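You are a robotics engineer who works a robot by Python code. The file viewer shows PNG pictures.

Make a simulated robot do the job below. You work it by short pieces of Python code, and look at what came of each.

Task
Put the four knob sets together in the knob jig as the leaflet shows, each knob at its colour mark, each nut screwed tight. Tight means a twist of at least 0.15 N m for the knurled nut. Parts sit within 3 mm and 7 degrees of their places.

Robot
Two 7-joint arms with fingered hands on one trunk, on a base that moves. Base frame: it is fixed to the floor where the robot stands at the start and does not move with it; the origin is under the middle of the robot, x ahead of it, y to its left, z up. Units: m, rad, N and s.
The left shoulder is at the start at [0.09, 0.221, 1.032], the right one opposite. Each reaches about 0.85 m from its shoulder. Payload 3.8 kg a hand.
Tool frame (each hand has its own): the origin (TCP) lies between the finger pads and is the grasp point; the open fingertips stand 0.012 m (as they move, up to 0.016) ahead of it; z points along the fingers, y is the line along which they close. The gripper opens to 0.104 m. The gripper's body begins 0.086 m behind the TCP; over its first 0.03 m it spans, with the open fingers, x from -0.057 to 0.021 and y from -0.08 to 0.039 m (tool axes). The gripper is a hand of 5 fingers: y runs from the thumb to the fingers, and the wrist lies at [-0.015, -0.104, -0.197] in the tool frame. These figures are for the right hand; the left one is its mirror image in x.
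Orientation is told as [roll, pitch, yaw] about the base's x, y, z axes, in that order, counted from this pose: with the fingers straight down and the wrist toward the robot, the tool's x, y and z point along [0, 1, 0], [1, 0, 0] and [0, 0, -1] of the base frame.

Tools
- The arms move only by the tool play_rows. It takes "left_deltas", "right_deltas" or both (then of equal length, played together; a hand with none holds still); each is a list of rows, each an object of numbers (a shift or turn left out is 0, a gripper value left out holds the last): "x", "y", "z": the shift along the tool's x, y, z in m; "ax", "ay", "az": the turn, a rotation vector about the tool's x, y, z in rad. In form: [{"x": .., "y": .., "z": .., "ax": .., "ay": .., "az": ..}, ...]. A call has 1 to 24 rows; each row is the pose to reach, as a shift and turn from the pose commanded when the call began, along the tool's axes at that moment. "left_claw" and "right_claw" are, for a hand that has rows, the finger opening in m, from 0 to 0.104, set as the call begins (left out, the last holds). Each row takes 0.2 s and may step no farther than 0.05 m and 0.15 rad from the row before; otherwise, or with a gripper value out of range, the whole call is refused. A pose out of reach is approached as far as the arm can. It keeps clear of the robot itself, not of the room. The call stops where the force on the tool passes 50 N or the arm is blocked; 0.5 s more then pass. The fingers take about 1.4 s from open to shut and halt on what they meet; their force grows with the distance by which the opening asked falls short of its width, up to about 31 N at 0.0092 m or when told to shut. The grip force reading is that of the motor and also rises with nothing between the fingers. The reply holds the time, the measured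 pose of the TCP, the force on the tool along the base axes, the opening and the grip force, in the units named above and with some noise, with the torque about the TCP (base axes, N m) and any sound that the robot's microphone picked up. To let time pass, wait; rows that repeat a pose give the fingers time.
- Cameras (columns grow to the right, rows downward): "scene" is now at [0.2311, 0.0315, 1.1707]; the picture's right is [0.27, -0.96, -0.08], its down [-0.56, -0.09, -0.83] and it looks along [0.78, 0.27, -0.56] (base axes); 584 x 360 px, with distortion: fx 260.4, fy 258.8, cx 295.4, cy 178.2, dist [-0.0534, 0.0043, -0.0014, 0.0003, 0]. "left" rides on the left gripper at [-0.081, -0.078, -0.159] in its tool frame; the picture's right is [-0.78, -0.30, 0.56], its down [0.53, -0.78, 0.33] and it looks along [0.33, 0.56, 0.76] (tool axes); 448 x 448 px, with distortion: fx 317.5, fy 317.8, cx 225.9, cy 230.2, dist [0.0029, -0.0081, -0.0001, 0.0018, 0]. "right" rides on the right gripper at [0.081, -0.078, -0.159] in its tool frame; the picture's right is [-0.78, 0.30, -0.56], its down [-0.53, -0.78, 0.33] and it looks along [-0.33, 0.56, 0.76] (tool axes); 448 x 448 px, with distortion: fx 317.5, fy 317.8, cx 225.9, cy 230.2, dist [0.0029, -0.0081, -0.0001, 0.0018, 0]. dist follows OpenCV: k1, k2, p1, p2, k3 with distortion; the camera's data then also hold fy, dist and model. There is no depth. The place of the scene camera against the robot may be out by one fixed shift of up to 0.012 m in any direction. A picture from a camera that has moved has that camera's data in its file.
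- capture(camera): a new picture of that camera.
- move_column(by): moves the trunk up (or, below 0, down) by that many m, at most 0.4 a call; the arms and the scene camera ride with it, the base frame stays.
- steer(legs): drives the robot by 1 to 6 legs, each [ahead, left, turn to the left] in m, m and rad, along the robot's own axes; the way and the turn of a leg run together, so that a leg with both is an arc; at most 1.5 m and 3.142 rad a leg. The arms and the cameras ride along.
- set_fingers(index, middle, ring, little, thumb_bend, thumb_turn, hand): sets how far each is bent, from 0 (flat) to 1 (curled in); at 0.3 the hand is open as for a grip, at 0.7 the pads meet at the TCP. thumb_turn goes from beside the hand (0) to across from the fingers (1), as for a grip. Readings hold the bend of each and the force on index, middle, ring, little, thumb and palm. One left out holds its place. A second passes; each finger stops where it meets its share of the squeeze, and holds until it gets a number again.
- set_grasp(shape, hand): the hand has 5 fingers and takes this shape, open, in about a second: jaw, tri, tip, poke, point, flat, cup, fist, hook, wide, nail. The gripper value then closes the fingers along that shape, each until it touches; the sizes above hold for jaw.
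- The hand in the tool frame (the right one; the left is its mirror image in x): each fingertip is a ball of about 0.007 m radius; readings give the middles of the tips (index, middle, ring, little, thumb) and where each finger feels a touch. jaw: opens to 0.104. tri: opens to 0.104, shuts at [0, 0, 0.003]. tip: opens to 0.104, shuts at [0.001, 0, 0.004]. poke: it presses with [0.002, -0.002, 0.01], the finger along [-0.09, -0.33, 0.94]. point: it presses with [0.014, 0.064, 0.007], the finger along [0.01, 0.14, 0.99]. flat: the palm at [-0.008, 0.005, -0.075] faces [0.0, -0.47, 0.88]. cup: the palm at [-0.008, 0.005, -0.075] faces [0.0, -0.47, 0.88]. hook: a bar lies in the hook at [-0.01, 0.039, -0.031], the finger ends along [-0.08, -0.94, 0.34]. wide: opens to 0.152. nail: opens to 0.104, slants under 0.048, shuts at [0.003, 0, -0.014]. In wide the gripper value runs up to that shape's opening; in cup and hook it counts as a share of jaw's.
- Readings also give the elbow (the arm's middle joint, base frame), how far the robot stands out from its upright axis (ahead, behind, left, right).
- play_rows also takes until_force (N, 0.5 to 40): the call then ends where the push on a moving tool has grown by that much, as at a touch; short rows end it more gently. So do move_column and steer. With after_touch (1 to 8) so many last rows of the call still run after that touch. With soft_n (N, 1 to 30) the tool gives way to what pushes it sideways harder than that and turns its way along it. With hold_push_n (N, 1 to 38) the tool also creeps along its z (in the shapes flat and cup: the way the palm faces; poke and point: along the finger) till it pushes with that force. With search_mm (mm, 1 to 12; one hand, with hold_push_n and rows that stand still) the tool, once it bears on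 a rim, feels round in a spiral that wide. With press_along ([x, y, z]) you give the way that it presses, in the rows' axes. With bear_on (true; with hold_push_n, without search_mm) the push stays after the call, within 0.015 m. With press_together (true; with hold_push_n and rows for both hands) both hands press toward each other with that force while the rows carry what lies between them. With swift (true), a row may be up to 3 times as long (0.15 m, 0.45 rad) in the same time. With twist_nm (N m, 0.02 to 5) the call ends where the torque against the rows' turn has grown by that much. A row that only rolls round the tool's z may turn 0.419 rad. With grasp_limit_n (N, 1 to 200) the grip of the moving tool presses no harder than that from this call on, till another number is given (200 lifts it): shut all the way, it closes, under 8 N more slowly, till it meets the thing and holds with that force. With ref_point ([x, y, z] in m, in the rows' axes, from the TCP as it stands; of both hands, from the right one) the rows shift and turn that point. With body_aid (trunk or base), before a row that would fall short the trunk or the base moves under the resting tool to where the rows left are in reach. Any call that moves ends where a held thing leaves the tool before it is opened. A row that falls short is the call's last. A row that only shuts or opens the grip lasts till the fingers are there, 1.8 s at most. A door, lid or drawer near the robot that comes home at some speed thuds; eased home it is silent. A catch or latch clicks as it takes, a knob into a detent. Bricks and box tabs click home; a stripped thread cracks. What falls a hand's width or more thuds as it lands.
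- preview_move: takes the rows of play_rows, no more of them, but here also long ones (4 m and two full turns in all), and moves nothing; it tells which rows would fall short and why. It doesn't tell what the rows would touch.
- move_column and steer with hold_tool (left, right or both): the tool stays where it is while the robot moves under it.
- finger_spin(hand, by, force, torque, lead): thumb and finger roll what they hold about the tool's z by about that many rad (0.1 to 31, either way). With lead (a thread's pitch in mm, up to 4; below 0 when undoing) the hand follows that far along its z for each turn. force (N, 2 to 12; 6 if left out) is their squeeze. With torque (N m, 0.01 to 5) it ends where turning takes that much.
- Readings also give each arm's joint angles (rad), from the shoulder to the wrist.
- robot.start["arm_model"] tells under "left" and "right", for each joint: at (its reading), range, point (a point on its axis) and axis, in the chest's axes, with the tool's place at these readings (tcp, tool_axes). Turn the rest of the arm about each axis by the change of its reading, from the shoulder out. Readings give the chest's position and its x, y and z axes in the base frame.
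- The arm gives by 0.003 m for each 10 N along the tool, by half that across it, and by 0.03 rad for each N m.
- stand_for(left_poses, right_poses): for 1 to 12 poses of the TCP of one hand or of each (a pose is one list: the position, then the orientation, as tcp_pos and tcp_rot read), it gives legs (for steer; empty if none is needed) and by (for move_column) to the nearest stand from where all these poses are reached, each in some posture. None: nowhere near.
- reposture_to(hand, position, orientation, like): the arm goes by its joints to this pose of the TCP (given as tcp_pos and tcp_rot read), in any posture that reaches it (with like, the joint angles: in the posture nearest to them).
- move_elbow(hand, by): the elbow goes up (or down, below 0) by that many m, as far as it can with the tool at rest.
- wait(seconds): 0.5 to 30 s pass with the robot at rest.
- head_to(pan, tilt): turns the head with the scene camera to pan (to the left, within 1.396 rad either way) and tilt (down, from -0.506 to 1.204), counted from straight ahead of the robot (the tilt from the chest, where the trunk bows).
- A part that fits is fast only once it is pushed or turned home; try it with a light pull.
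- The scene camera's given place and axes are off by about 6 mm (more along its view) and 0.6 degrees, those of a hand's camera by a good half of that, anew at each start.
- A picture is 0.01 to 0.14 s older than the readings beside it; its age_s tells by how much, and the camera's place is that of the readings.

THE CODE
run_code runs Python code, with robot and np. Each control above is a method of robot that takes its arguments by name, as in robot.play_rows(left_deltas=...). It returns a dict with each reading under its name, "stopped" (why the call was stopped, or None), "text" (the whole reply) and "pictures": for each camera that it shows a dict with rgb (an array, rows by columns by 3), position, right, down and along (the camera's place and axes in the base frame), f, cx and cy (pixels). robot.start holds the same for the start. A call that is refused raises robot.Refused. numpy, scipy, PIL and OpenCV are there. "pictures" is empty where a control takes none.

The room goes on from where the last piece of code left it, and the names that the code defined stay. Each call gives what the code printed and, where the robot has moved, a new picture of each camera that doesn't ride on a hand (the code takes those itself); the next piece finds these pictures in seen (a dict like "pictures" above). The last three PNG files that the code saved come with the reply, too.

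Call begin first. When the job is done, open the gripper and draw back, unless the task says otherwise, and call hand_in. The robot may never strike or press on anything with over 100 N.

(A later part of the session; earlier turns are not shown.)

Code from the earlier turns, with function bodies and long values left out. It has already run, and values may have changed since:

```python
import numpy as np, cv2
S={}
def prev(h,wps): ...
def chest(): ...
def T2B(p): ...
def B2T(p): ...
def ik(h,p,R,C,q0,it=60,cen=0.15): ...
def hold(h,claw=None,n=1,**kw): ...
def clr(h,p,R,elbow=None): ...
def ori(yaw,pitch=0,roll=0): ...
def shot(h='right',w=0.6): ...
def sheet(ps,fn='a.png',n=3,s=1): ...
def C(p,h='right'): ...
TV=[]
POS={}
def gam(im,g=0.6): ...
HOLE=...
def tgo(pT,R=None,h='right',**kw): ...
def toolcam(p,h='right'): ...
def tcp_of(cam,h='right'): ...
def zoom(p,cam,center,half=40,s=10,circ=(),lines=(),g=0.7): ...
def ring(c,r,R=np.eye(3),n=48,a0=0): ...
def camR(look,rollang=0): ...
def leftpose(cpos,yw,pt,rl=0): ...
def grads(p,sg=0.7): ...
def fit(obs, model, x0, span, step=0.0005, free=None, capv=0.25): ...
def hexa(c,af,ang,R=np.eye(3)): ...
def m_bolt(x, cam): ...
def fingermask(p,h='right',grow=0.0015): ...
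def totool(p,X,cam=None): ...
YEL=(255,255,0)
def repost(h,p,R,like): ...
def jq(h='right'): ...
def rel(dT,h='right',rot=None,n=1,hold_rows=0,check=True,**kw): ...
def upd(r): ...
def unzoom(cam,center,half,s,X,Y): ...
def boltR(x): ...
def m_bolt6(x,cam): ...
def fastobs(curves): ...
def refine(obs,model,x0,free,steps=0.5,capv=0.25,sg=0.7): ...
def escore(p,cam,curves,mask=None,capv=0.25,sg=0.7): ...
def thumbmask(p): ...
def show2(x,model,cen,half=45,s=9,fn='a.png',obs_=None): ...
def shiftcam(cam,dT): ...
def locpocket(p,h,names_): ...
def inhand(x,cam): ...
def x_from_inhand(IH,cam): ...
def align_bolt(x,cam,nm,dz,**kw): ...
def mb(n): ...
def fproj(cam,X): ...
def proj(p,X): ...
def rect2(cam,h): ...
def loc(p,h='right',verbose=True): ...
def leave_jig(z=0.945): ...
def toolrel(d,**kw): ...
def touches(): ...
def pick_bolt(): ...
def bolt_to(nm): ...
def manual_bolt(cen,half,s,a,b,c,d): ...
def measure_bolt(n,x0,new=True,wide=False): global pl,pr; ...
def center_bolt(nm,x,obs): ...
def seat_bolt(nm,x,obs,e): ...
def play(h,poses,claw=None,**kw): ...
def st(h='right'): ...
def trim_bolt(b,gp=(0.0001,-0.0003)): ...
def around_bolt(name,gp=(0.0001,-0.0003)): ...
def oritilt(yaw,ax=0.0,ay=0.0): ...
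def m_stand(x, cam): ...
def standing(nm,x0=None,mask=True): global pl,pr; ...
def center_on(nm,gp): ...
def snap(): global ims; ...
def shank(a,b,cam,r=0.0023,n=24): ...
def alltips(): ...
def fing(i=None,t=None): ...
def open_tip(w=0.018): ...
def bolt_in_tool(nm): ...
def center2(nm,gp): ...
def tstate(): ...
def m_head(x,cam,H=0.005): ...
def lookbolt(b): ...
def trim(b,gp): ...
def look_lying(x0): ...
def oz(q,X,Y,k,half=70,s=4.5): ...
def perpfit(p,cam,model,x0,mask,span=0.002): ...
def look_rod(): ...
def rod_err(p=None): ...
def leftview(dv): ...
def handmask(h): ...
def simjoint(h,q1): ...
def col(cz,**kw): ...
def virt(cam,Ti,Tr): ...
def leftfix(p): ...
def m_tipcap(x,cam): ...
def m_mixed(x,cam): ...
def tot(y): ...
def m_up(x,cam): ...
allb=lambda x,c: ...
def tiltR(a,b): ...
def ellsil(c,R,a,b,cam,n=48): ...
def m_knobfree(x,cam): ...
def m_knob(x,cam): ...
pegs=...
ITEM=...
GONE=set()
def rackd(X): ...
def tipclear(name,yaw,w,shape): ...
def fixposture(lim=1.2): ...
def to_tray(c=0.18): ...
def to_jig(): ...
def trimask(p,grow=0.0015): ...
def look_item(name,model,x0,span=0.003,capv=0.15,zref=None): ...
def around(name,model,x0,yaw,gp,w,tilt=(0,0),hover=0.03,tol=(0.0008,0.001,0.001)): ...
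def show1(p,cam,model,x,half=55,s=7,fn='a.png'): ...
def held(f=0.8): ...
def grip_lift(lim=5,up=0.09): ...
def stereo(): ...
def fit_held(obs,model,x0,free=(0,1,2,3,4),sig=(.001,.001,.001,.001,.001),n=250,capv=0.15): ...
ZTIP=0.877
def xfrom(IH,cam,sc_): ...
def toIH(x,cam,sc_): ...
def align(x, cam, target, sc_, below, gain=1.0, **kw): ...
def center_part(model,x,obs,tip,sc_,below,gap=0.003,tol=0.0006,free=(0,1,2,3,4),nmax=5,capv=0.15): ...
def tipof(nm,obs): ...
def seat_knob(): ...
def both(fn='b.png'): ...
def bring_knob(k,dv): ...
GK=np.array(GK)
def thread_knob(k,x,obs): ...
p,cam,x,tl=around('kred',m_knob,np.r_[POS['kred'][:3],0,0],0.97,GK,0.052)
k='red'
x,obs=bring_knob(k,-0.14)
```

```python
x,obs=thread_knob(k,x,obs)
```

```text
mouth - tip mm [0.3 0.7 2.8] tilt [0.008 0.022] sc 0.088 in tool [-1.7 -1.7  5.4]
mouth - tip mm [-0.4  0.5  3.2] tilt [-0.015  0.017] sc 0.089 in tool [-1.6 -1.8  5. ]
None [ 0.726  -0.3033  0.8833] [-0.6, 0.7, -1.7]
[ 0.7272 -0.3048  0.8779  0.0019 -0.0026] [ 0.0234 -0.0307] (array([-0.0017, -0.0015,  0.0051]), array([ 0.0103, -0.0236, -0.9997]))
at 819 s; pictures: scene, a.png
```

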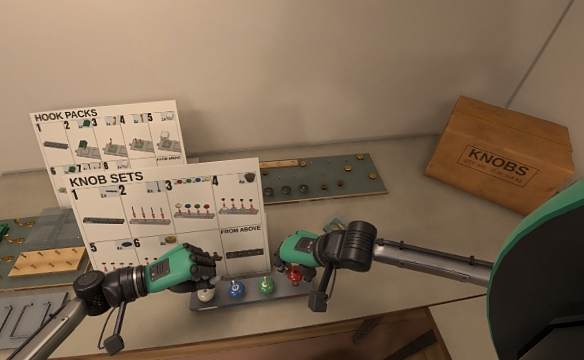

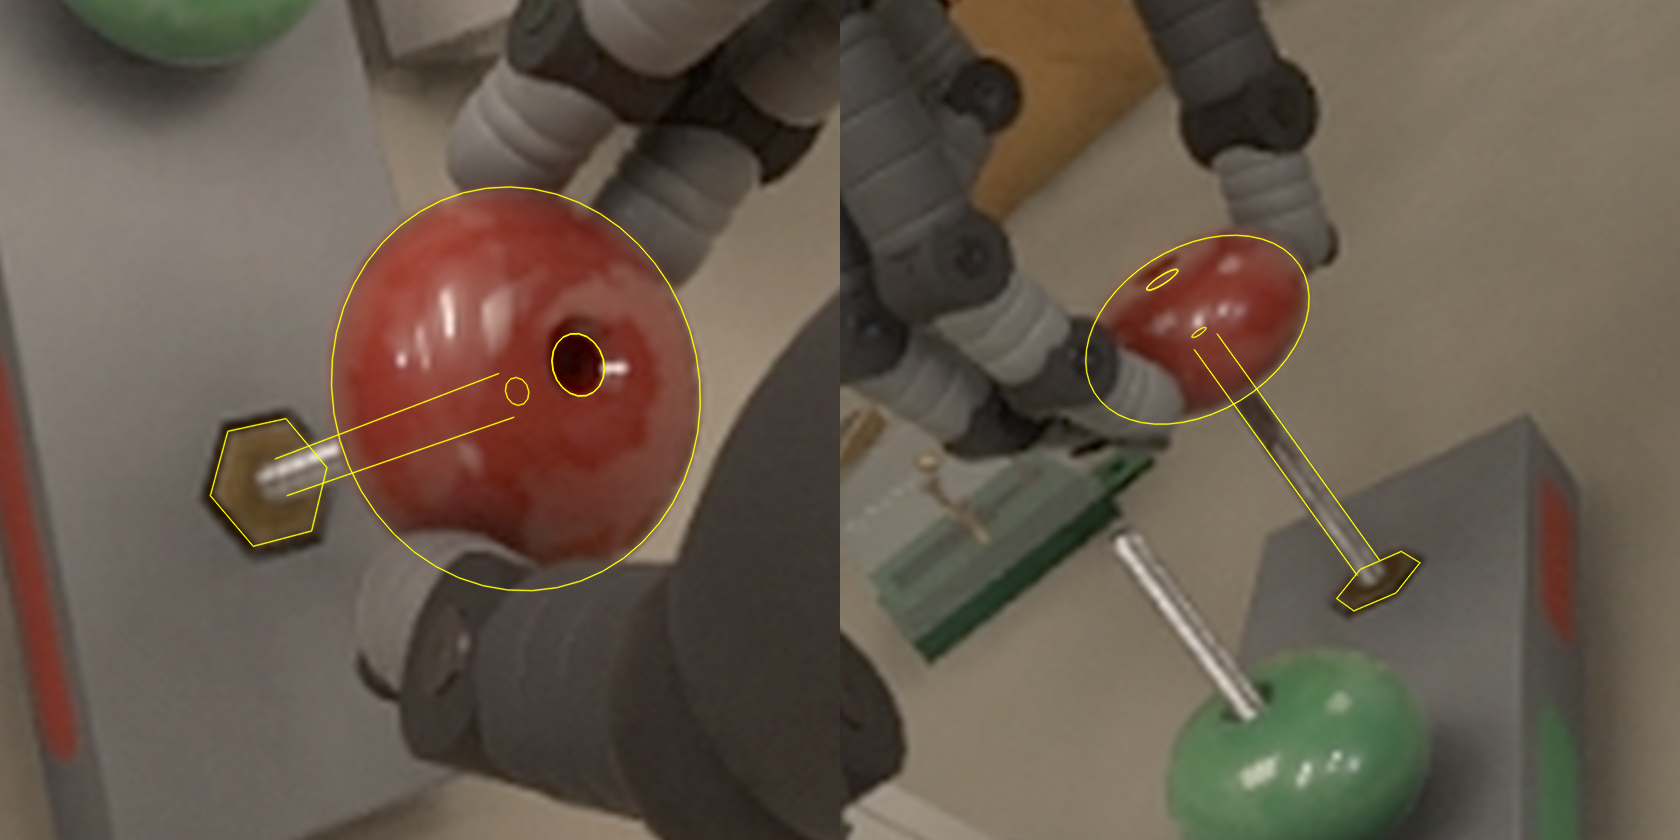

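```python
seat_knob(); both()
obs=stereo()
print(POS,ITEM,pegs)
for i,pv in enumerate(TV): print(i,np.round(B2T(pv['position']),3),np.round(B2T(pv['along']),2))
```

```text
None [ 0.7257 -0.3024  0.8436] [-0.5, -1.5, -0.4] [3.4, 2.0, 0.0, 0.1, 5.0, 0.1]
  > stopped in row 7 (right hand): the force on the tool changed by as much as was asked; the commanded pose now lies on the row's line, as far along as the tool got
stopped in row 7 (right hand): the force on the tool changed by as much as was asked; the commanded pose now lies on the row's line, as far along as the tool got [ 0.7262 -0.3034  0.838 ] [-0.3, -0.3, 1.4] [3.5, 2.0, 0.0, 0.0, 5.3, 0.0]
[0.0, 0.0, 0.0, 0.1, 0.0, 0.0] 0.0523
None [ 0.7273 -0.3044  0.9199]
{'b1t': array([ 1.1613, -0.2077,  0.8769]), 'b2t': array([ 1.1605, -0.2581,  0.8774]), 'b3t': array([ 1.1593, -0.3085,  0.8778]), 'b1': array([ 1.1606, -0.2082,  0.8224]), 'b2': array([ 1.1601, -0.258 ,  0.8216]), 'b3': array([ 1.1595, -0.308 ,  0.8211]), 'b4': array([ 1.1584, -0.3584,  0.8212]), 'c1': array([ 1.1139, -0.2022,  0.8247]), 'c2': array([ 1.1184, -0.2546,  0.8252]), 'blue': array([ 1.0938, -0.3321,  0.8355]), 'w1': array([ 1.031 , -0.2061,  0.8256]), 'w2': array([ 1.0302, -0.2618,  0.8251]), 'w3': array([ 1.029 , -0.3178,  0.825 ]), 'w4': array([ 1.028 , -0.374 ,  0.8251]), 'rackTL': array([ 1.1468, -0.1911,  0.8157]), 'rackBL': array([ 1.1441, -0.3749,  0.815 ]), 'trayTL': array([ 0.9929, -0.1727,  0.8129]), 'white': array([ 1.1391, -0.467 ,  0.8364]), 'green': array([ 1.0437, -0.5668,  0.8363]), 'red': array([ 1.1015, -0.6146,  0.8367]), 'nutA': array([ 1.1455, -0.3918,  0.8218]), 'nutB': array([ 1.1001, -0.5445,  0.8238]), 'nutC': array([ 1.1532, -0.6056,  0.823 ]), 'nutD': array([ 1.0532, -0.6167,  0.8225]), 'c4': array([ 1.0339, -0.498 ,  0.8259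]), 'pin': array([ 1.1469, -0.423 ,  0.8185]), 'pin2': array([ 1.0882, -0.452 ,  0.8189]), 'corner': array([ 0.985 , -0.6483,  0.8114]), 'pin3': array([ 1.0892, -0.4019,  0.8187]), 'pin4': array([ 1.0913, -0.3016,  0.8173]), 'c3': array([ 1.0257, -0.4411,  0.8257]), 'hwhite': array([ 0.7267, -0.0953,  0.821 ]), 'hblue': array([ 0.7268, -0.1653,  0.821 ]), 'hgreen': array([ 0.7271, -0.2353,  0.8209]), 'hred': array([ 0.7272, -0.3054,  0.821 ]), 'kblue': array([ 1.0938, -0.3324,  0.8245]), 'kwhite': array([ 1.1397, -0.4669,  0.8245]), 'kgreen': array([ 1.0437, -0.5673,  0.8245]), 'kred': array([ 1.1021, -0.6144,  0.8245])} {'kwhite': 0.02, 'kblue': 0.02, 'kgreen': 0.02, 'kred': 0.02, 'nutA': 0.0105, 'nutB': 0.0105, 'nutC': 0.0105, 'nutD': 0.0105, 'c1': 0.012, 'c2': 0.012, 'c3': 0.012, 'c4': 0.012, 'w1': 0.0165, 'w2': 0.0165, 'w3': 0.0165, 'w4': 0.0165} [array([ 1.1469, -0.423 ]), array([ 1.0882, -0.452 ]), array([ 1.0892, -0.4019]), array([ 1.0913, -0.3016]), array([ 1.0896, -0.3528]), array([ 1.1459, -0.4876]), array([ 1.1445, -0.5505]), array([ 1.1432, -0.6138])]
0 [ 0.998 -0.577  1.103] [ 0.55 -0.04 -0.84]
1 [ 1.044 -0.542  1.095] [ 0.34 -0.25 -0.9 ]
2 [ 1.013 -0.421  1.109] [ 0.45 -0.13 -0.89]
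3 [ 1.025 -0.49   1.096] [ 0.49  0.32 -0.81]
4 [ 1.031 -0.387  1.088] [ 0.48  0.33 -0.81]
5 [ 1.062 -0.3    1.116] [ 0.39 -0.   -0.92]
6 [ 1.035 -0.335  1.058] [ 0.56  0.17 -0.81]
at 832 s; pictures: scene, b.png
```

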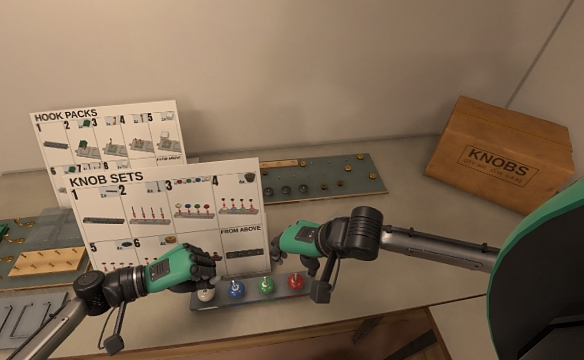

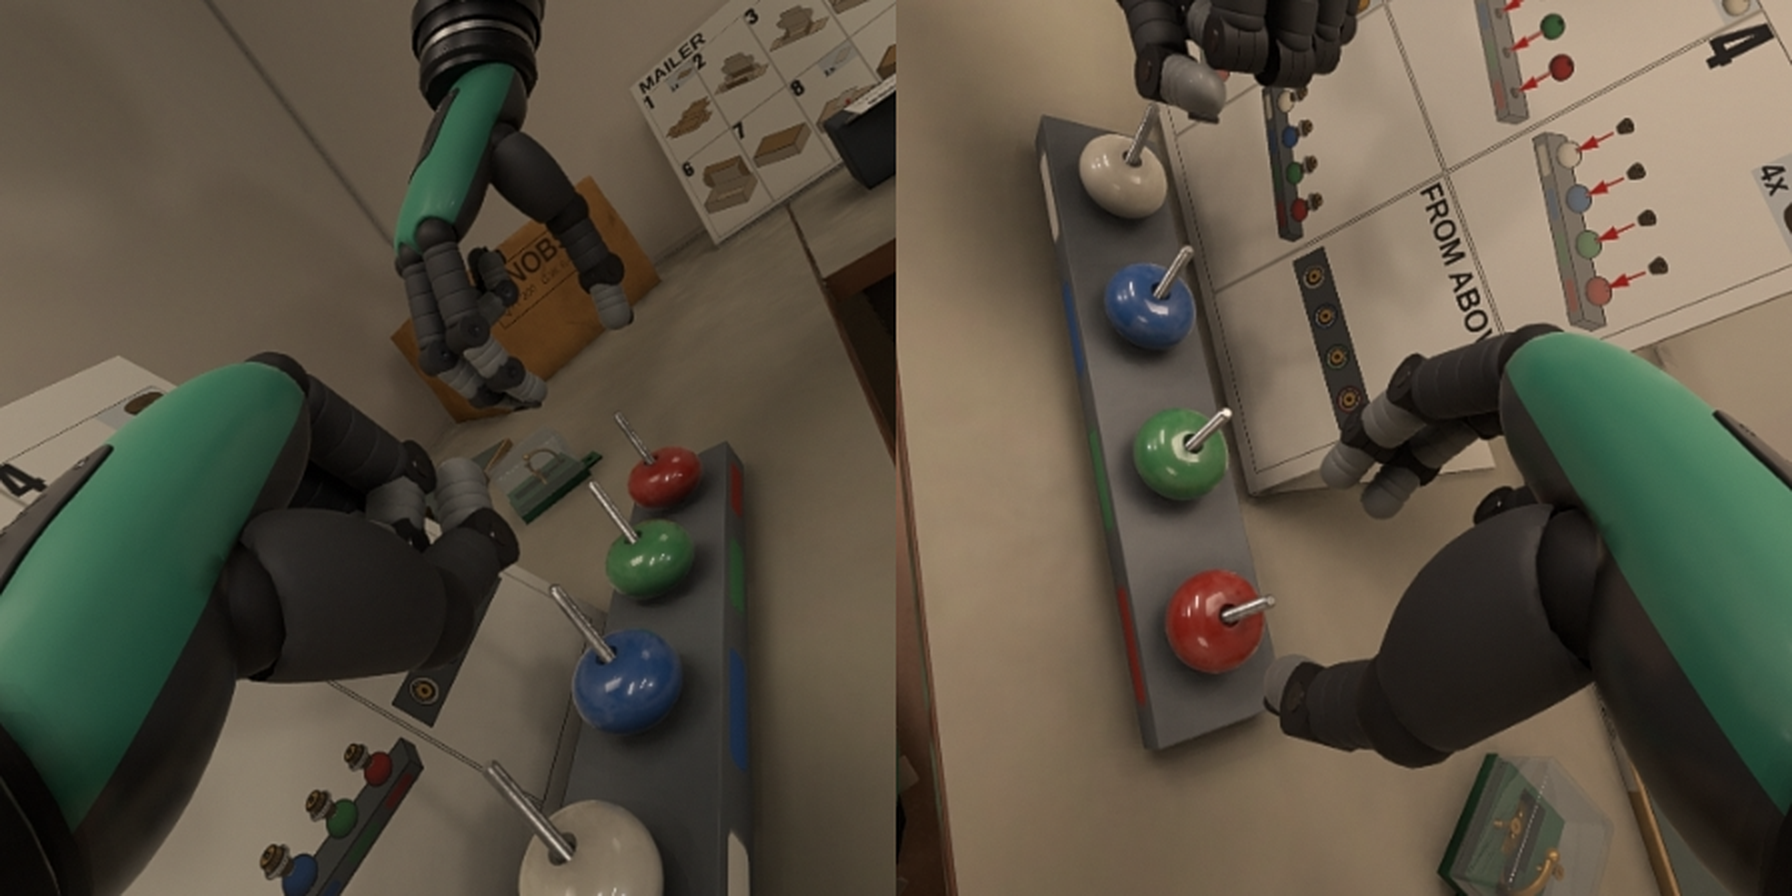

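```python
leave_jig(); leftview(0); to_tray()
upd(robot.set_grasp(shape='tip',hand='right')); hold('right',0.05,grasp_limit_n=200)
NV=[]
for pT,R in [([1.03,-0.46,0.865],ori(0.9)),([1.04,-0.43,0.865],oritilt(0.9,0.0,0.0)),([1.03,-0.41,0.865],ori(0.3))]:
    tgo(pT,R); NV.append(shot(w=0.5)); print(S['right_joint angles'])
sheet([gam(p['rgb'],0.7) for p in NV],'a.png',n=3,s=1.45)
```

```text
[0.703, 1.108, -0.278, 1.559, 1.454, -1.248, -0.494]
[0.801, 1.026, -0.346, 1.543, 1.372, -1.267, -0.443]
[0.721, 1.049, -0.379, 1.82, 0.911, -1.269, 0.424]
at 850 s; pictures: scene, a.png
```

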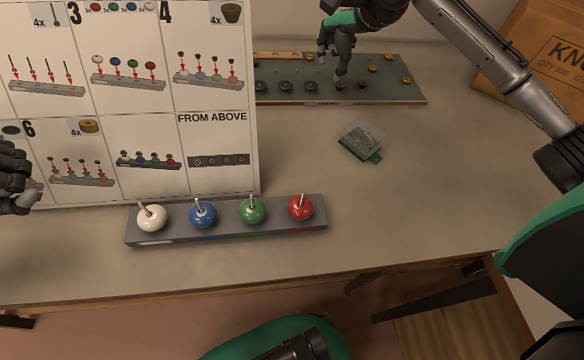

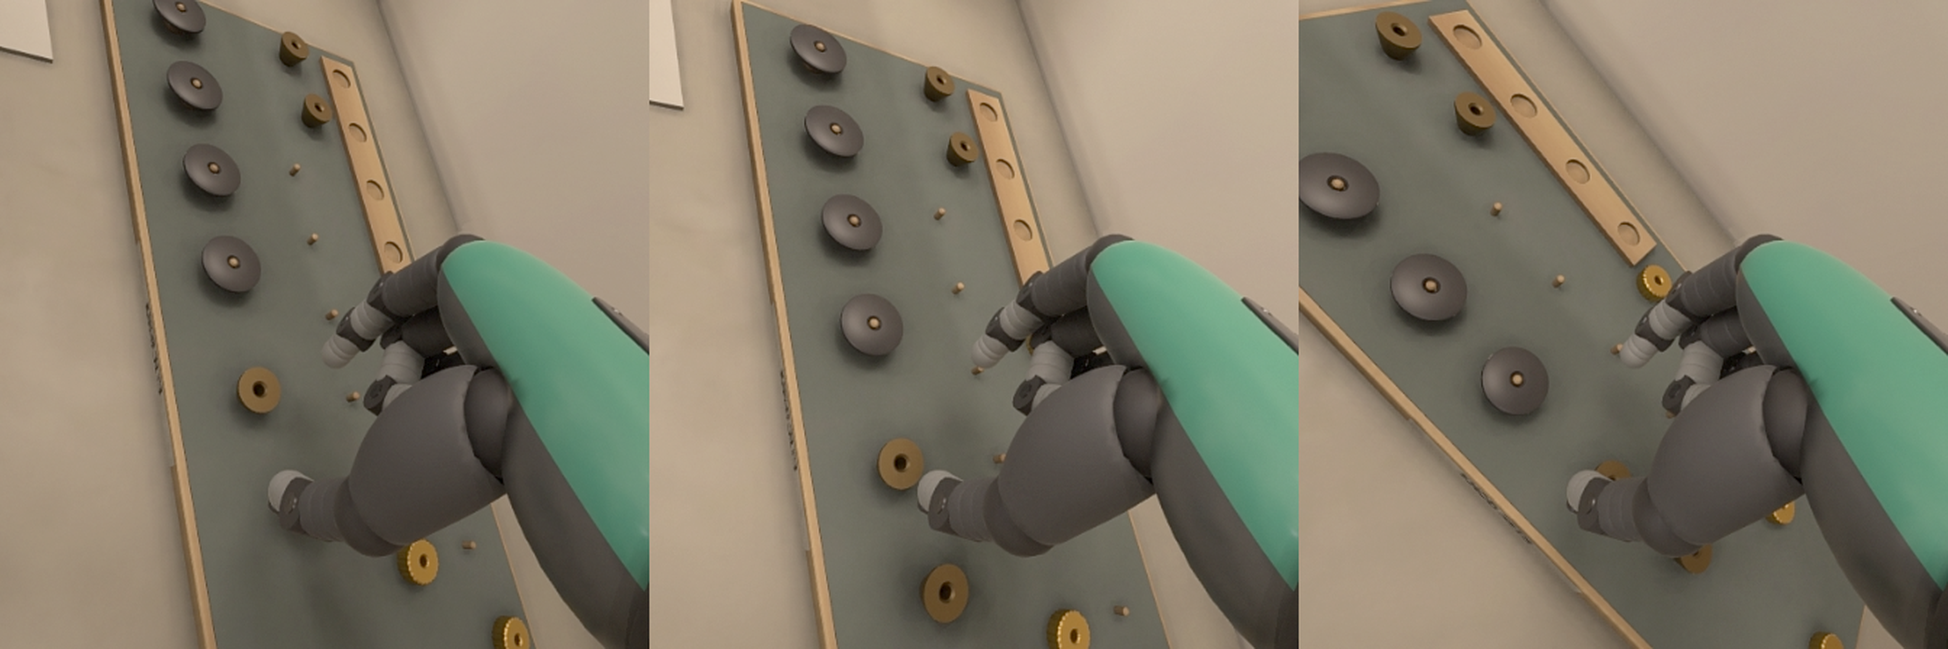

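```python
NC=[C(p) for p in NV]
ims=[]
for nm,i in [('c2',0),('c2',2),('c1',2),('c3',0),('w1',1),('w2',0),('w4',2),('nutB',1)]:
    c=T2B(POS[nm]-[0,0,0.004]); ims.append(zoom(NV[i],NC[i],c,half=30,s=8,g=0.55))
sheet(ims,'a.png',n=4)
```

```text
at 850 s; pictures: a.png
```

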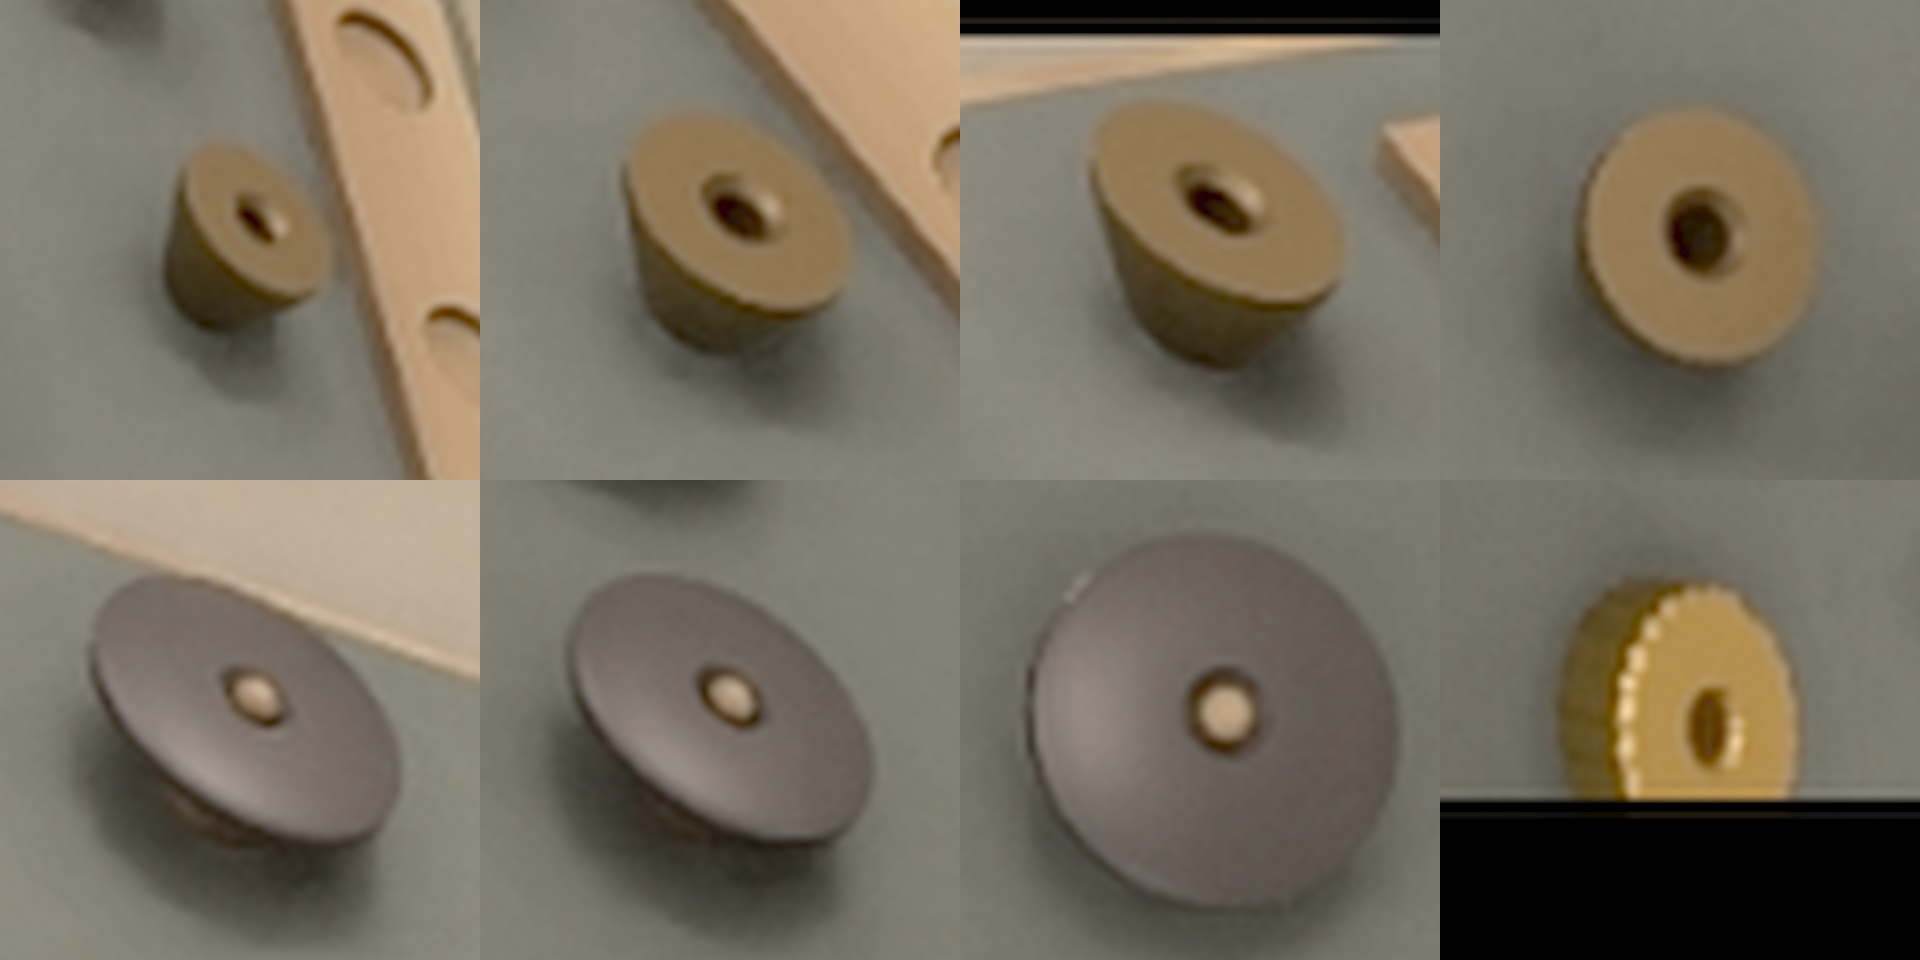

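```python
from scipy.spatial import ConvexHull
def frustum(ct,R,r1,r0,h,cam,rim=0.0):
    # ct: centre of top face. returns top ring + silhouette of the side and bottom
    top=ring(ct,r1,R,n=48); bot=ring(ct-R[:,2]*h,r0,R,n=48); P=np.r_[top[:-1],bot[:-1]]
    if rim: P=np.r_[ring(ct-R[:,2]*rim,r1,R,n=48)[:-1],bot[:-1]]
    uv=proj(cam,P); hv=list(ConvexHull(uv).vertices); isb=[i>=48 for i in hv]
    if not any(isb): return [top]
    if all(isb): return [top,bot]
    n=len(hv); s=[j for j in range(n) if isb[j] and not isb[j-1]][0]; seq=[hv[s-1]]; j=s
    while isb[j%n]: seq.append(hv[j%n]); j+=1
    seq.append(hv[j%n]); Q=P[seq]
    L=np.r_[np.linspace(Q[0],Q[1],8)[:-1],Q[1:-1],np.linspace(Q[-2],Q[-1],8)[1:]]
    return [top,L]
def mc(x,cam): return frustum(T2B(x[:3]),np.eye(3),x[3],x[4],x[5],cam)+[ring(T2B(x[:3]),x[6],n=20)]
ims=[]
for nm,i in [('c2',0),('c2',2),('c1',2),('c1',1)]:
    o=[(NV[i],NC[i],None)]
    x0=np.r_[POS[nm][:2],0.8255,0.011,0.006,0.014,0.0037]
    x,sc=fit(o,mc,x0,0.002,capv=0.15); x,sc=refine(o,mc,x,[0,1,3,4,5,6],capv=0.15); x,sc=refine(o,mc,x,[0,1,3,4,5,6],capv=0.15); print(nm,np.round(x*1000,1),sc)
    ims.append(zoom(NV[i],NC[i],T2B(x[:3]-[0,0,0.004]),half=30,s=8,g=0.55,lines=[(L,YEL) for L in mc(x,NC[i])]))
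def mw(x,cam): 
    c=T2B(x[:3]); return [ring(c,x[3]),ring(c+[0,0,x[4]],x[5],n=20),ring(c+[0,0,x[4]],x[5],n=20)]
for nm in ['w1','w2','w3','w4']:
    o=[(NV[i],NC[i],None) for i in range(3) if 25<proj(NC[i],T2B(POS[nm]))[0].min()]
    x0=np.r_[POS[nm][:2],0.821,0.016,0.003,0.0033]
    x,sc=fit(o,mw,x0,0.002,capv=0.15); x,sc=refine(o,mw,x,[0,1,2,3,4,5],capv=0.15);x,sc=refine(o,mw,x,[0,1,2,3,4,5],capv=0.15); print(nm,len(o),np.round(x*1000,1),sc)
    ims.append(zoom(o[0][0],o[0][1],T2B(x[:3]),half=30,s=8,g=0.55,lines=[(L,YEL) for L in mw(x,o[0][1])]))
sheet(ims,'a.png',n=4)
```

```text
c2 [1117.9 -255.7  825.5   11.4    5.7   13.8    3.3] 0.12113304202449558
c2 [1118.6 -254.7  825.5   11.1    6.    13.5    3.4] 0.1172115085005941
c1 [1114.5 -203.   825.5   11.2    5.8   13.7    3. ] 0.12173432748093486
c1 [1114.4 -203.   825.5   11.4    6.1   13.4    3.2] 0.13343261880265544
w1 1 [1033.4 -202.   820.6   16.1    1.2    2.2] 0.13592766819745675
w2 3 [1030.4 -262.1  823.4   16.2    2.7    3.1] 0.11860901811011156
w3 3 [1029.1 -318.9  824.6   15.9    2.5    3. ] 0.11408538797063132
w4 3 [1028.  -374.8  824.8   15.8    2.4    2.9] 0.10738355729474307
at 850 s; pictures: a.png
```

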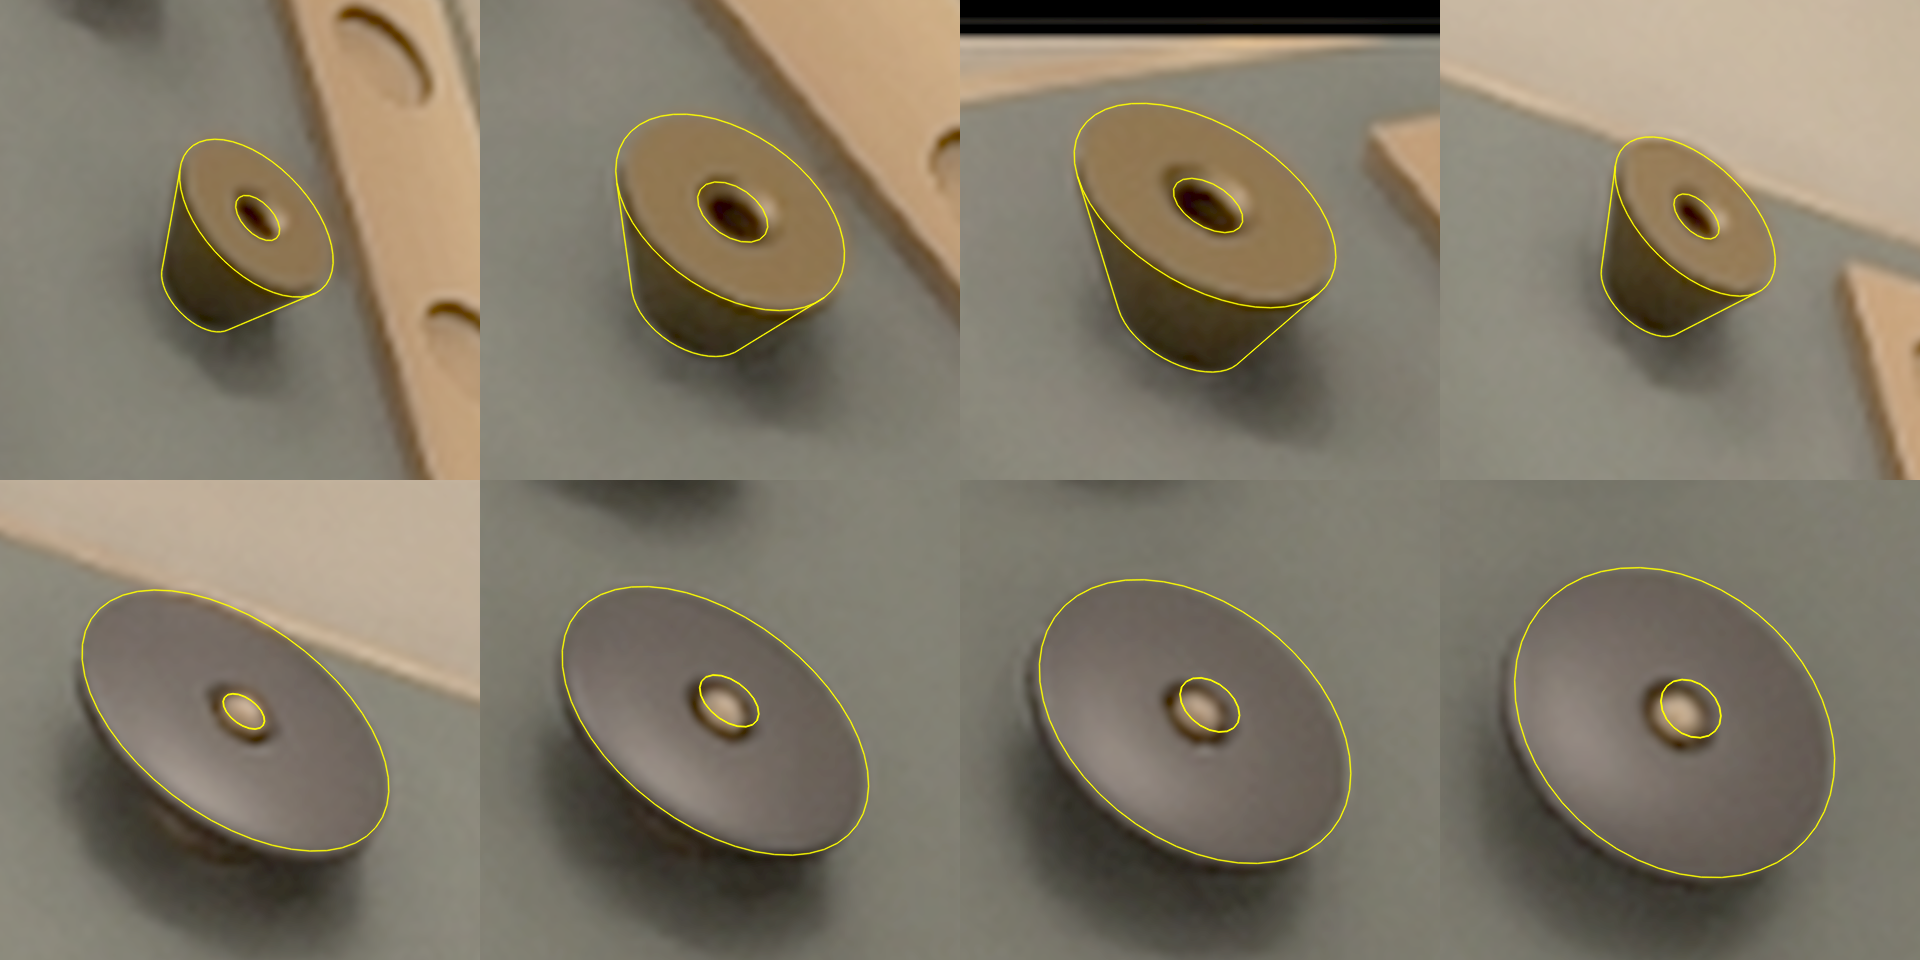

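```python
def m_cone(x,cam):
    c=T2B(x[:3]); R=tiltR(x[3]*12,x[4]*12); return frustum(c,R,0.0111,0.006,0.0138,cam)+[ring(c-R[:,2]*0.0005,0.0032,R,n=20)]
POS['c1']=np.array([1.1143,-0.2028,0.8255]); POS['c2']=np.array([1.1184,-0.255,0.8255]); POS['c3'][2]=0.8255; POS['c4'][2]=0.8255
GC=np.array([-0.0003,0.0,0.0037-0.003])
def armclear(pT,R):
    q,e,mg,pts=ik('right',T2B(pT),R,chest(),S['right_joint angles']); return e,np.round(q,2),clr('right',T2B(pT),R,pts[3])
for nm in ['c1','c2','c3','c4','w1','w2','w3','w4']:
    for yaw in (0.7,0.9,1.1,1.3,1.5):
        c=POS[nm]; R=ori(yaw); w=0.032 if nm[0]=='c' else 0.042
        print(nm,yaw,round(tipclear(nm,yaw,w,'tri'),4),prev('right',[(T2B([c[0],c[1],0.93]),R),(T2B([c[0],c[1],0.826]),R)])[:22],armclear([c[0],c[1],0.826],R)[2],armclear([c[0],c[1],0.90],R)[2])
```

```text
c1 0.7 0.002 every row is in reach
 (0.031, np.float64(0.08), np.float64(0.012)) (0.038, np.float64(0.08), np.float64(0.086))
c1 0.9 0.0044 every row is in reach
 (0.037, np.float64(0.078), np.float64(0.012)) (0.049, np.float64(0.078), np.float64(0.086))
c1 1.1 0.0086 every row is in reach
 (0.041, np.float64(0.078), np.float64(0.012)) (0.053, np.float64(0.078), np.float64(0.086))
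c1 1.3 0.0115 every row is in reach
 (0.05, np.float64(0.079), np.float64(0.012)) (0.059, np.float64(0.079), np.float64(0.086))
c1 1.5 0.0094 right hand would fall  (0.03, np.float64(0.075), np.float64(0.012)) (0.039, np.float64(0.075), np.float64(0.086))
c2 0.7 -0.003 every row is in reach
 (0.041, np.float64(0.076), np.float64(0.012)) (0.053, np.float64(0.076), np.float64(0.086))
c2 0.9 -0.0007 every row is in reach
 (0.042, np.float64(0.074), np.float64(0.012)) (0.054, np.float64(0.074), np.float64(0.086))
c2 1.1 0.0025 every row is in reach
 (0.053, np.float64(0.074), np.float64(0.012)) (0.064, np.float64(0.074), np.float64(0.086))
c2 1.3 0.0065 every row is in reach
 (0.07, np.float64(0.075), np.float64(0.012)) (0.081, np.float64(0.075), np.float64(0.086))
c2 1.5 0.0083 right hand would fall  (0.078, np.float64(0.071), np.float64(0.012)) (0.078, np.float64(0.071), np.float64(0.086))
c3 0.7 0.0231 every row is in reach
 (0.146, np.float64(0.168), np.float64(0.012)) (0.146, np.float64(0.168), np.float64(0.086))
c3 0.9 0.02 every row is in reach
 (0.168, np.float64(0.166), np.float64(0.012)) (0.169, np.float64(0.166), np.float64(0.086))
c3 1.1 0.0182 every row is in reach
 (0.162, np.float64(0.166), np.float64(0.012)) (0.168, np.float64(0.166), np.float64(0.086))
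c3 1.3 0.0174 every row is in reach
 (0.158, np.float64(0.168), np.float64(0.012)) (0.164, np.float64(0.168), np.float64(0.086))
c3 1.5 0.0149 every row is in reach
 (0.155, np.float64(0.164), np.float64(0.012)) (0.16, np.float64(0.164), np.float64(0.086))
c4 0.7 0.0222 every row is in reach
 (0.203, np.float64(0.16), np.float64(0.012)) (0.203, np.float64(0.16), np.float64(0.086))
c4 0.9 0.0179 every row is in reach
 (0.222, np.float64(0.158), np.float64(0.012)) (0.226, np.float64(0.158), np.float64(0.086))
c4 1.1 0.0147 every row is in reach
 (0.217, np.float64(0.158), np.float64(0.012)) (0.222, np.float64(0.158), np.float64(0.086))
c4 1.3 0.0129 every row is in reach
 (0.213, np.float64(0.16), np.float64(0.012)) (0.218, np.float64(0.16), np.float64(0.086))
c4 1.5 0.0129 every row is in reach
 (0.21, np.float64(0.156), np.float64(0.012)) (0.215, np.float64(0.156), np.float64(0.086))
w1 0.7 0.0191 every row is in reach
 (-0.03, np.float64(0.163), np.float64(0.012)) (-0.03, np.float64(0.163), np.float64(0.086))
w1 0.9 0.0135 every row is in reach
 (-0.03, np.float64(0.161), np.float64(0.012)) (-0.03, np.float64(0.161), np.float64(0.086))
w1 1.1 0.0085 every row is in reach
 (-0.03, np.float64(0.161), np.float64(0.012)) (-0.029, np.float64(0.161), np.float64(0.086))
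w1 1.3 0.0047 every row is in reach
 (-0.023, np.float64(0.163), np.float64(0.012)) (-0.018, np.float64(0.163), np.float64(0.086))
w1 1.5 0.0028 every row is in reach
 (-0.003, np.float64(0.158), np.float64(0.012)) (0.003, np.float64(0.158), np.float64(0.086))
w2 0.7 0.0113 every row is in reach
 (-0.03, np.float64(0.164), np.float64(0.012)) (-0.03, np.float64(0.164), np.float64(0.086))
w2 0.9 0.0063 every row is in reach
 (-0.01, np.float64(0.162), np.float64(0.012)) (-0.01, np.float64(0.162), np.float64(0.086))
w2 1.1 0.0028 every row is in reach
 (0.012, np.float64(0.162), np.float64(0.012)) (0.012, np.float64(0.162), np.float64(0.086))
w2 1.3 0.0016 every row is in reach
 (0.032, np.float64(0.164), np.float64(0.012)) (0.033, np.float64(0.164), np.float64(0.086))
w2 1.5 0.0031 every row is in reach
 (0.051, np.float64(0.159), np.float64(0.012)) (0.054, np.float64(0.159), np.float64(0.086))
w3 0.7 0.0114 every row is in reach
 (0.023, np.float64(0.165), np.float64(0.012)) (0.023, np.float64(0.165), np.float64(0.086))
w3 0.9 0.0065 every row is in reach
 (0.046, np.float64(0.163), np.float64(0.012)) (0.046, np.float64(0.163), np.float64(0.086))
w3 1.1 0.0031 every row is in reach
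 (0.068, np.float64(0.163), np.float64(0.012)) (0.068, np.float64(0.163), np.float64(0.086))
w3 1.3 0.002 every row is in reach
 (0.071, np.float64(0.165), np.float64(0.012)) (0.082, np.float64(0.165), np.float64(0.086))
w3 1.5 0.0032 every row is in reach
 (0.065, np.float64(0.16), np.float64(0.012)) (0.076, np.float64(0.16), np.float64(0.086))
w4 0.7 0.0116 every row is in reach
 (0.079, np.float64(0.166), np.float64(0.012)) (0.079, np.float64(0.166), np.float64(0.086))
w4 0.9 0.0067 every row is in reach
 (0.102, np.float64(0.164), np.float64(0.012)) (0.102, np.float64(0.164), np.float64(0.086))
w4 1.1 0.0032 every row is in reach
 (0.109, np.float64(0.164), np.float64(0.012)) (0.118, np.float64(0.164), np.float64(0.086))
w4 1.3 0.0021 every row is in reach
 (0.104, np.float64(0.166), np.float64(0.012)) (0.112, np.float64(0.166), np.float64(0.086))
w4 1.5 0.0036 every row is in reach
 (0.099, np.float64(0.161), np.float64(0.012)) (0.107, np.float64(0.161), np.float64(0.086))
at 850 s; pictures: scene
```

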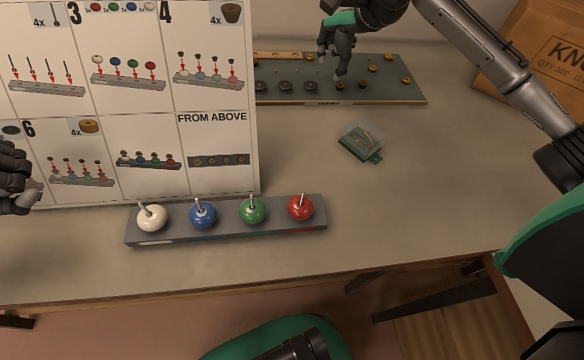

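```python
rel([0,0,0.05],n=3)
upd(robot.set_grasp(shape='tri',hand='right'))
p,cam,x,tl=around('c3',m_cone,np.r_[POS['c3'],0,0],0.9,GC,0.032,hover=0.025)
alltips()
show1(p,cam,m_cone,x,half=55,s=8)
```

```text
clear (0.167, np.float64(0.168), np.float64(0.038)) [0.667, 1.065, -0.264, 1.606, 1.386, -1.237, -0.442]
c3 [ 1.0261 -0.4416  0.8255] sc 0.104 in tool [-1.9  1.1 25.8]
c3 [ 1.0267 -0.4408  0.8255] sc 0.114 in tool [0.5 0.3 1.8]
c3 [ 1.0267 -0.4409  0.8255] sc 0.106 in tool [-0.8 -0.4 -0. ]
F 0.0,0.0 - tips [0.0078, 0.0231, 0.004] [0.0003, -0.0239, 0.0031] [-0.48, 0.23, 0.46]
   no touch tips [0.0078, 0.0231, 0.004] [-0.0096, 0.0229, 0.0044] [0.0003, -0.0239, 0.0031]
at 860 s; pictures: scene, a.png
```

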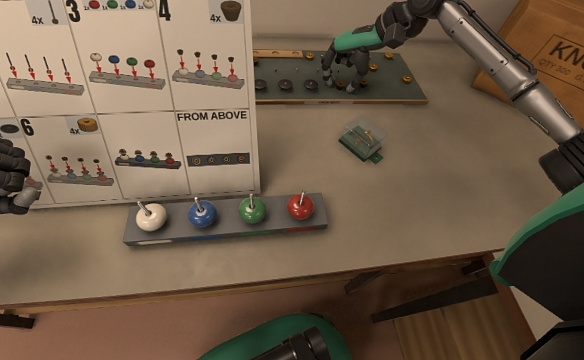

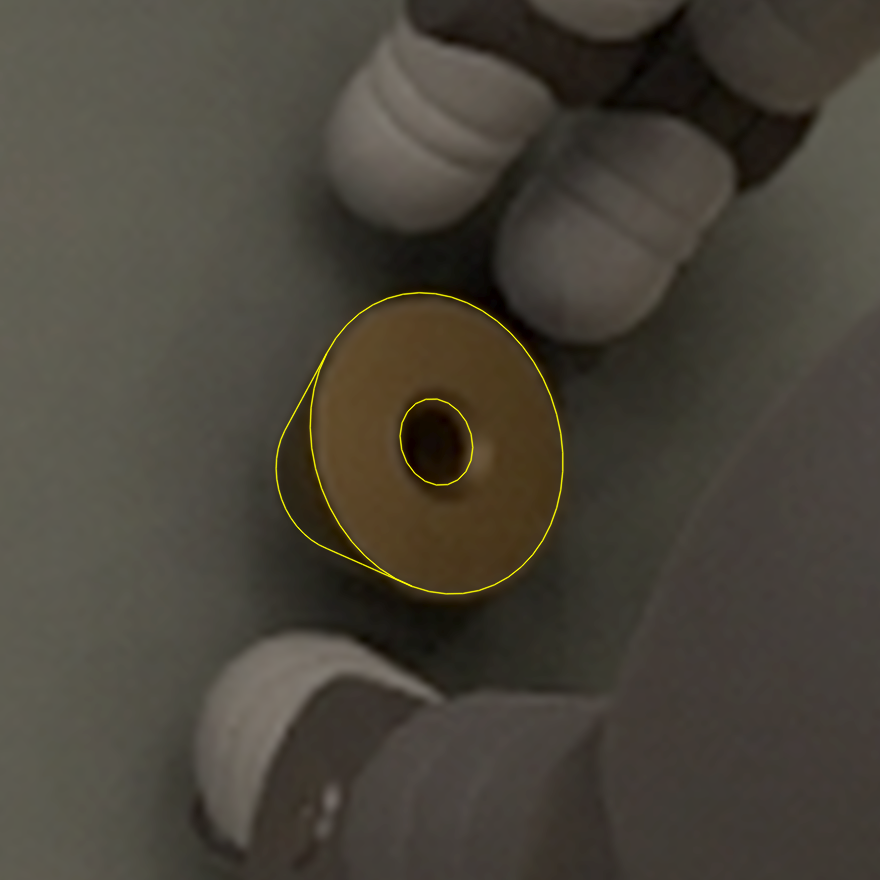

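```python
hold('right',0.0,n=1,grasp_limit_n=4); hold('right',n=2); print(S['right_finger forces'],S['right_width'],S['right_force']); alltips()
p=shot(w=0.5); cam=C(p); x1,sc=fit_held([(p,cam,trimask(p,0.001))],m_cone,x,free=(0,1,3,4),sig=(.001,.001,.002,.002),n=100); print(x1,x1[3:]*12,sc)
show1(p,cam,m_cone,x1,half=55,s=8)
```

```text
[2.1, 2.3, 0.0, 0.0, 4.2, 0.0] 0.0124 [-0.6, 1.0, 0.5]
   right_touch: [[0.0067, 0.0074, 0.0021], [-0.0065, 0.0089, 0.0019], -, -, [0.0001, -0.0095, 0.0016]] tips [0.0092, 0.0133, 0.0041] [-0.0088, 0.0132, 0.0041] [-0.0007, -0.0154, 0.0023]
[ 1.0284 -0.4391  0.8255  0.0019 -0.0007] [ 0.0233 -0.0085] 0.058079758682304056
at 863 s; pictures: scene, a.png
```

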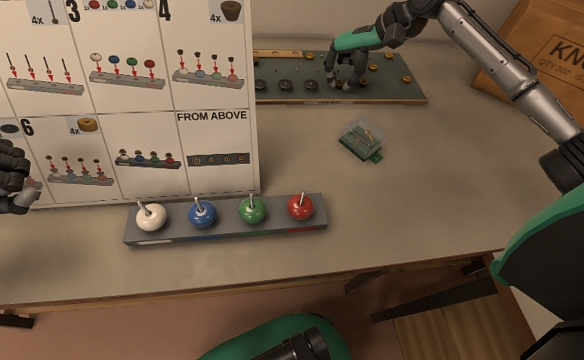

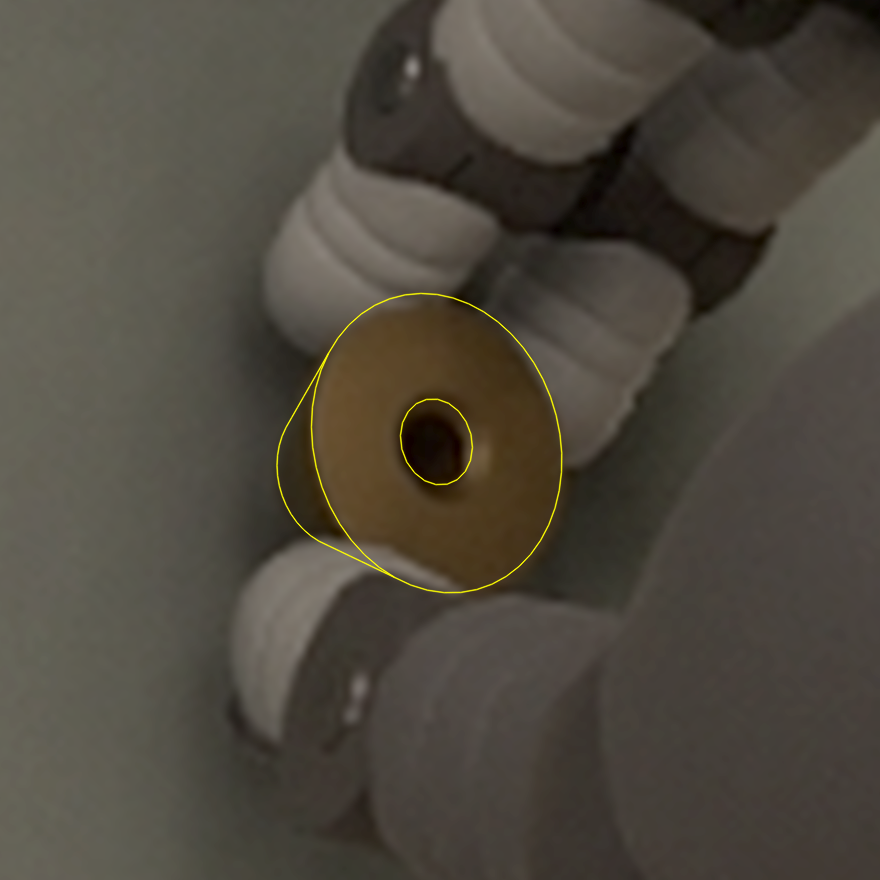

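```python
def lift(up=0.09):
    rel([0,0,0.010],n=4); held(); rel([0,0,up],n=6); held(); alltips()
def bring(k,dv,model,gp,z=0.912,half=45,s=9,dz=0.012):
    to_jig(); held()
    if dv: leftview(dv)
    tgo([*HOLE[k][:2],0.945],ori(0.9)); tgo([*HOLE[k][:2],z],ori(0.9)); held(); alltips()
    obs=stereo(); t,R=tcp_of(obs[0][1]); x,sc=fit_held(obs,model,np.r_[B2T(t+R@np.array(gp)),0,0],sig=(.001,.001,.001,.004,.004))
    print(x,x[3:]*12,sc,toIH(x,obs[0][1],12))
    show2(x,lambda x,c:model(x,c)+m_tipb(k,c),T2B(x[:3]-[0,0,dz]),half=half,s=s,obs_=obs)
    return x,obs
TIP={k:np.r_[HOLE[k][:2],ZTIP] for k in HOLE}
def m_bolt(x,cam,z0=0.850):
    # visible bolt end: x = tip (u,v,z); the foot stays in the pocket
    k=min(HOLE,key=lambda k:abs(HOLE[k][1]-x[1])); f=np.r_[HOLE[k][:2],0.821]; t=np.array(x[:3]); a=f+(t-f)*(z0-f[2])/(t[2]-f[2])
    return shank(T2B(a),T2B(t-[0,0,0.001]),cam)+[ring(T2B(t),0.0016,n=12)]
def m_tipb(k,cam): return m_bolt(TIP[k],cam)
lift(); GONE.add('c3')
k='white'; x,obs=bring(k,0,m_cone,GC+[0,-0.001,0],z=0.908)
```

```text
right_touch: [[0.0071, 0.0091, 0.0014], [-0.0048, 0.0087, 0.0019], -, -, [0.0016, -0.0082, 0.0]] tips [0.0089, 0.0134, 0.0027] [-0.0088, 0.0132, 0.0041] [0.0007, -0.0134, 0.0037]
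   right_touch: [[0.0058, 0.0077, 0.0019], [-0.0063, 0.0085, 0.0022], -, -, [-0.0002, -0.0086, 0.0016]] tips [0.0091, 0.0116, 0.0045] [-0.0089, 0.0129, 0.0054] [0.0001, -0.0139, 0.0024]
[ 0.7293 -0.0953  0.9095  0.0004  0.0033] [0.0043 0.0395] 0.05928020738340005 (array([-0.0014,  0.0006, -0.0019]), array([-0.0315,  0.0212, -0.9993]))
at 876 s; pictures: scene, a.png
```

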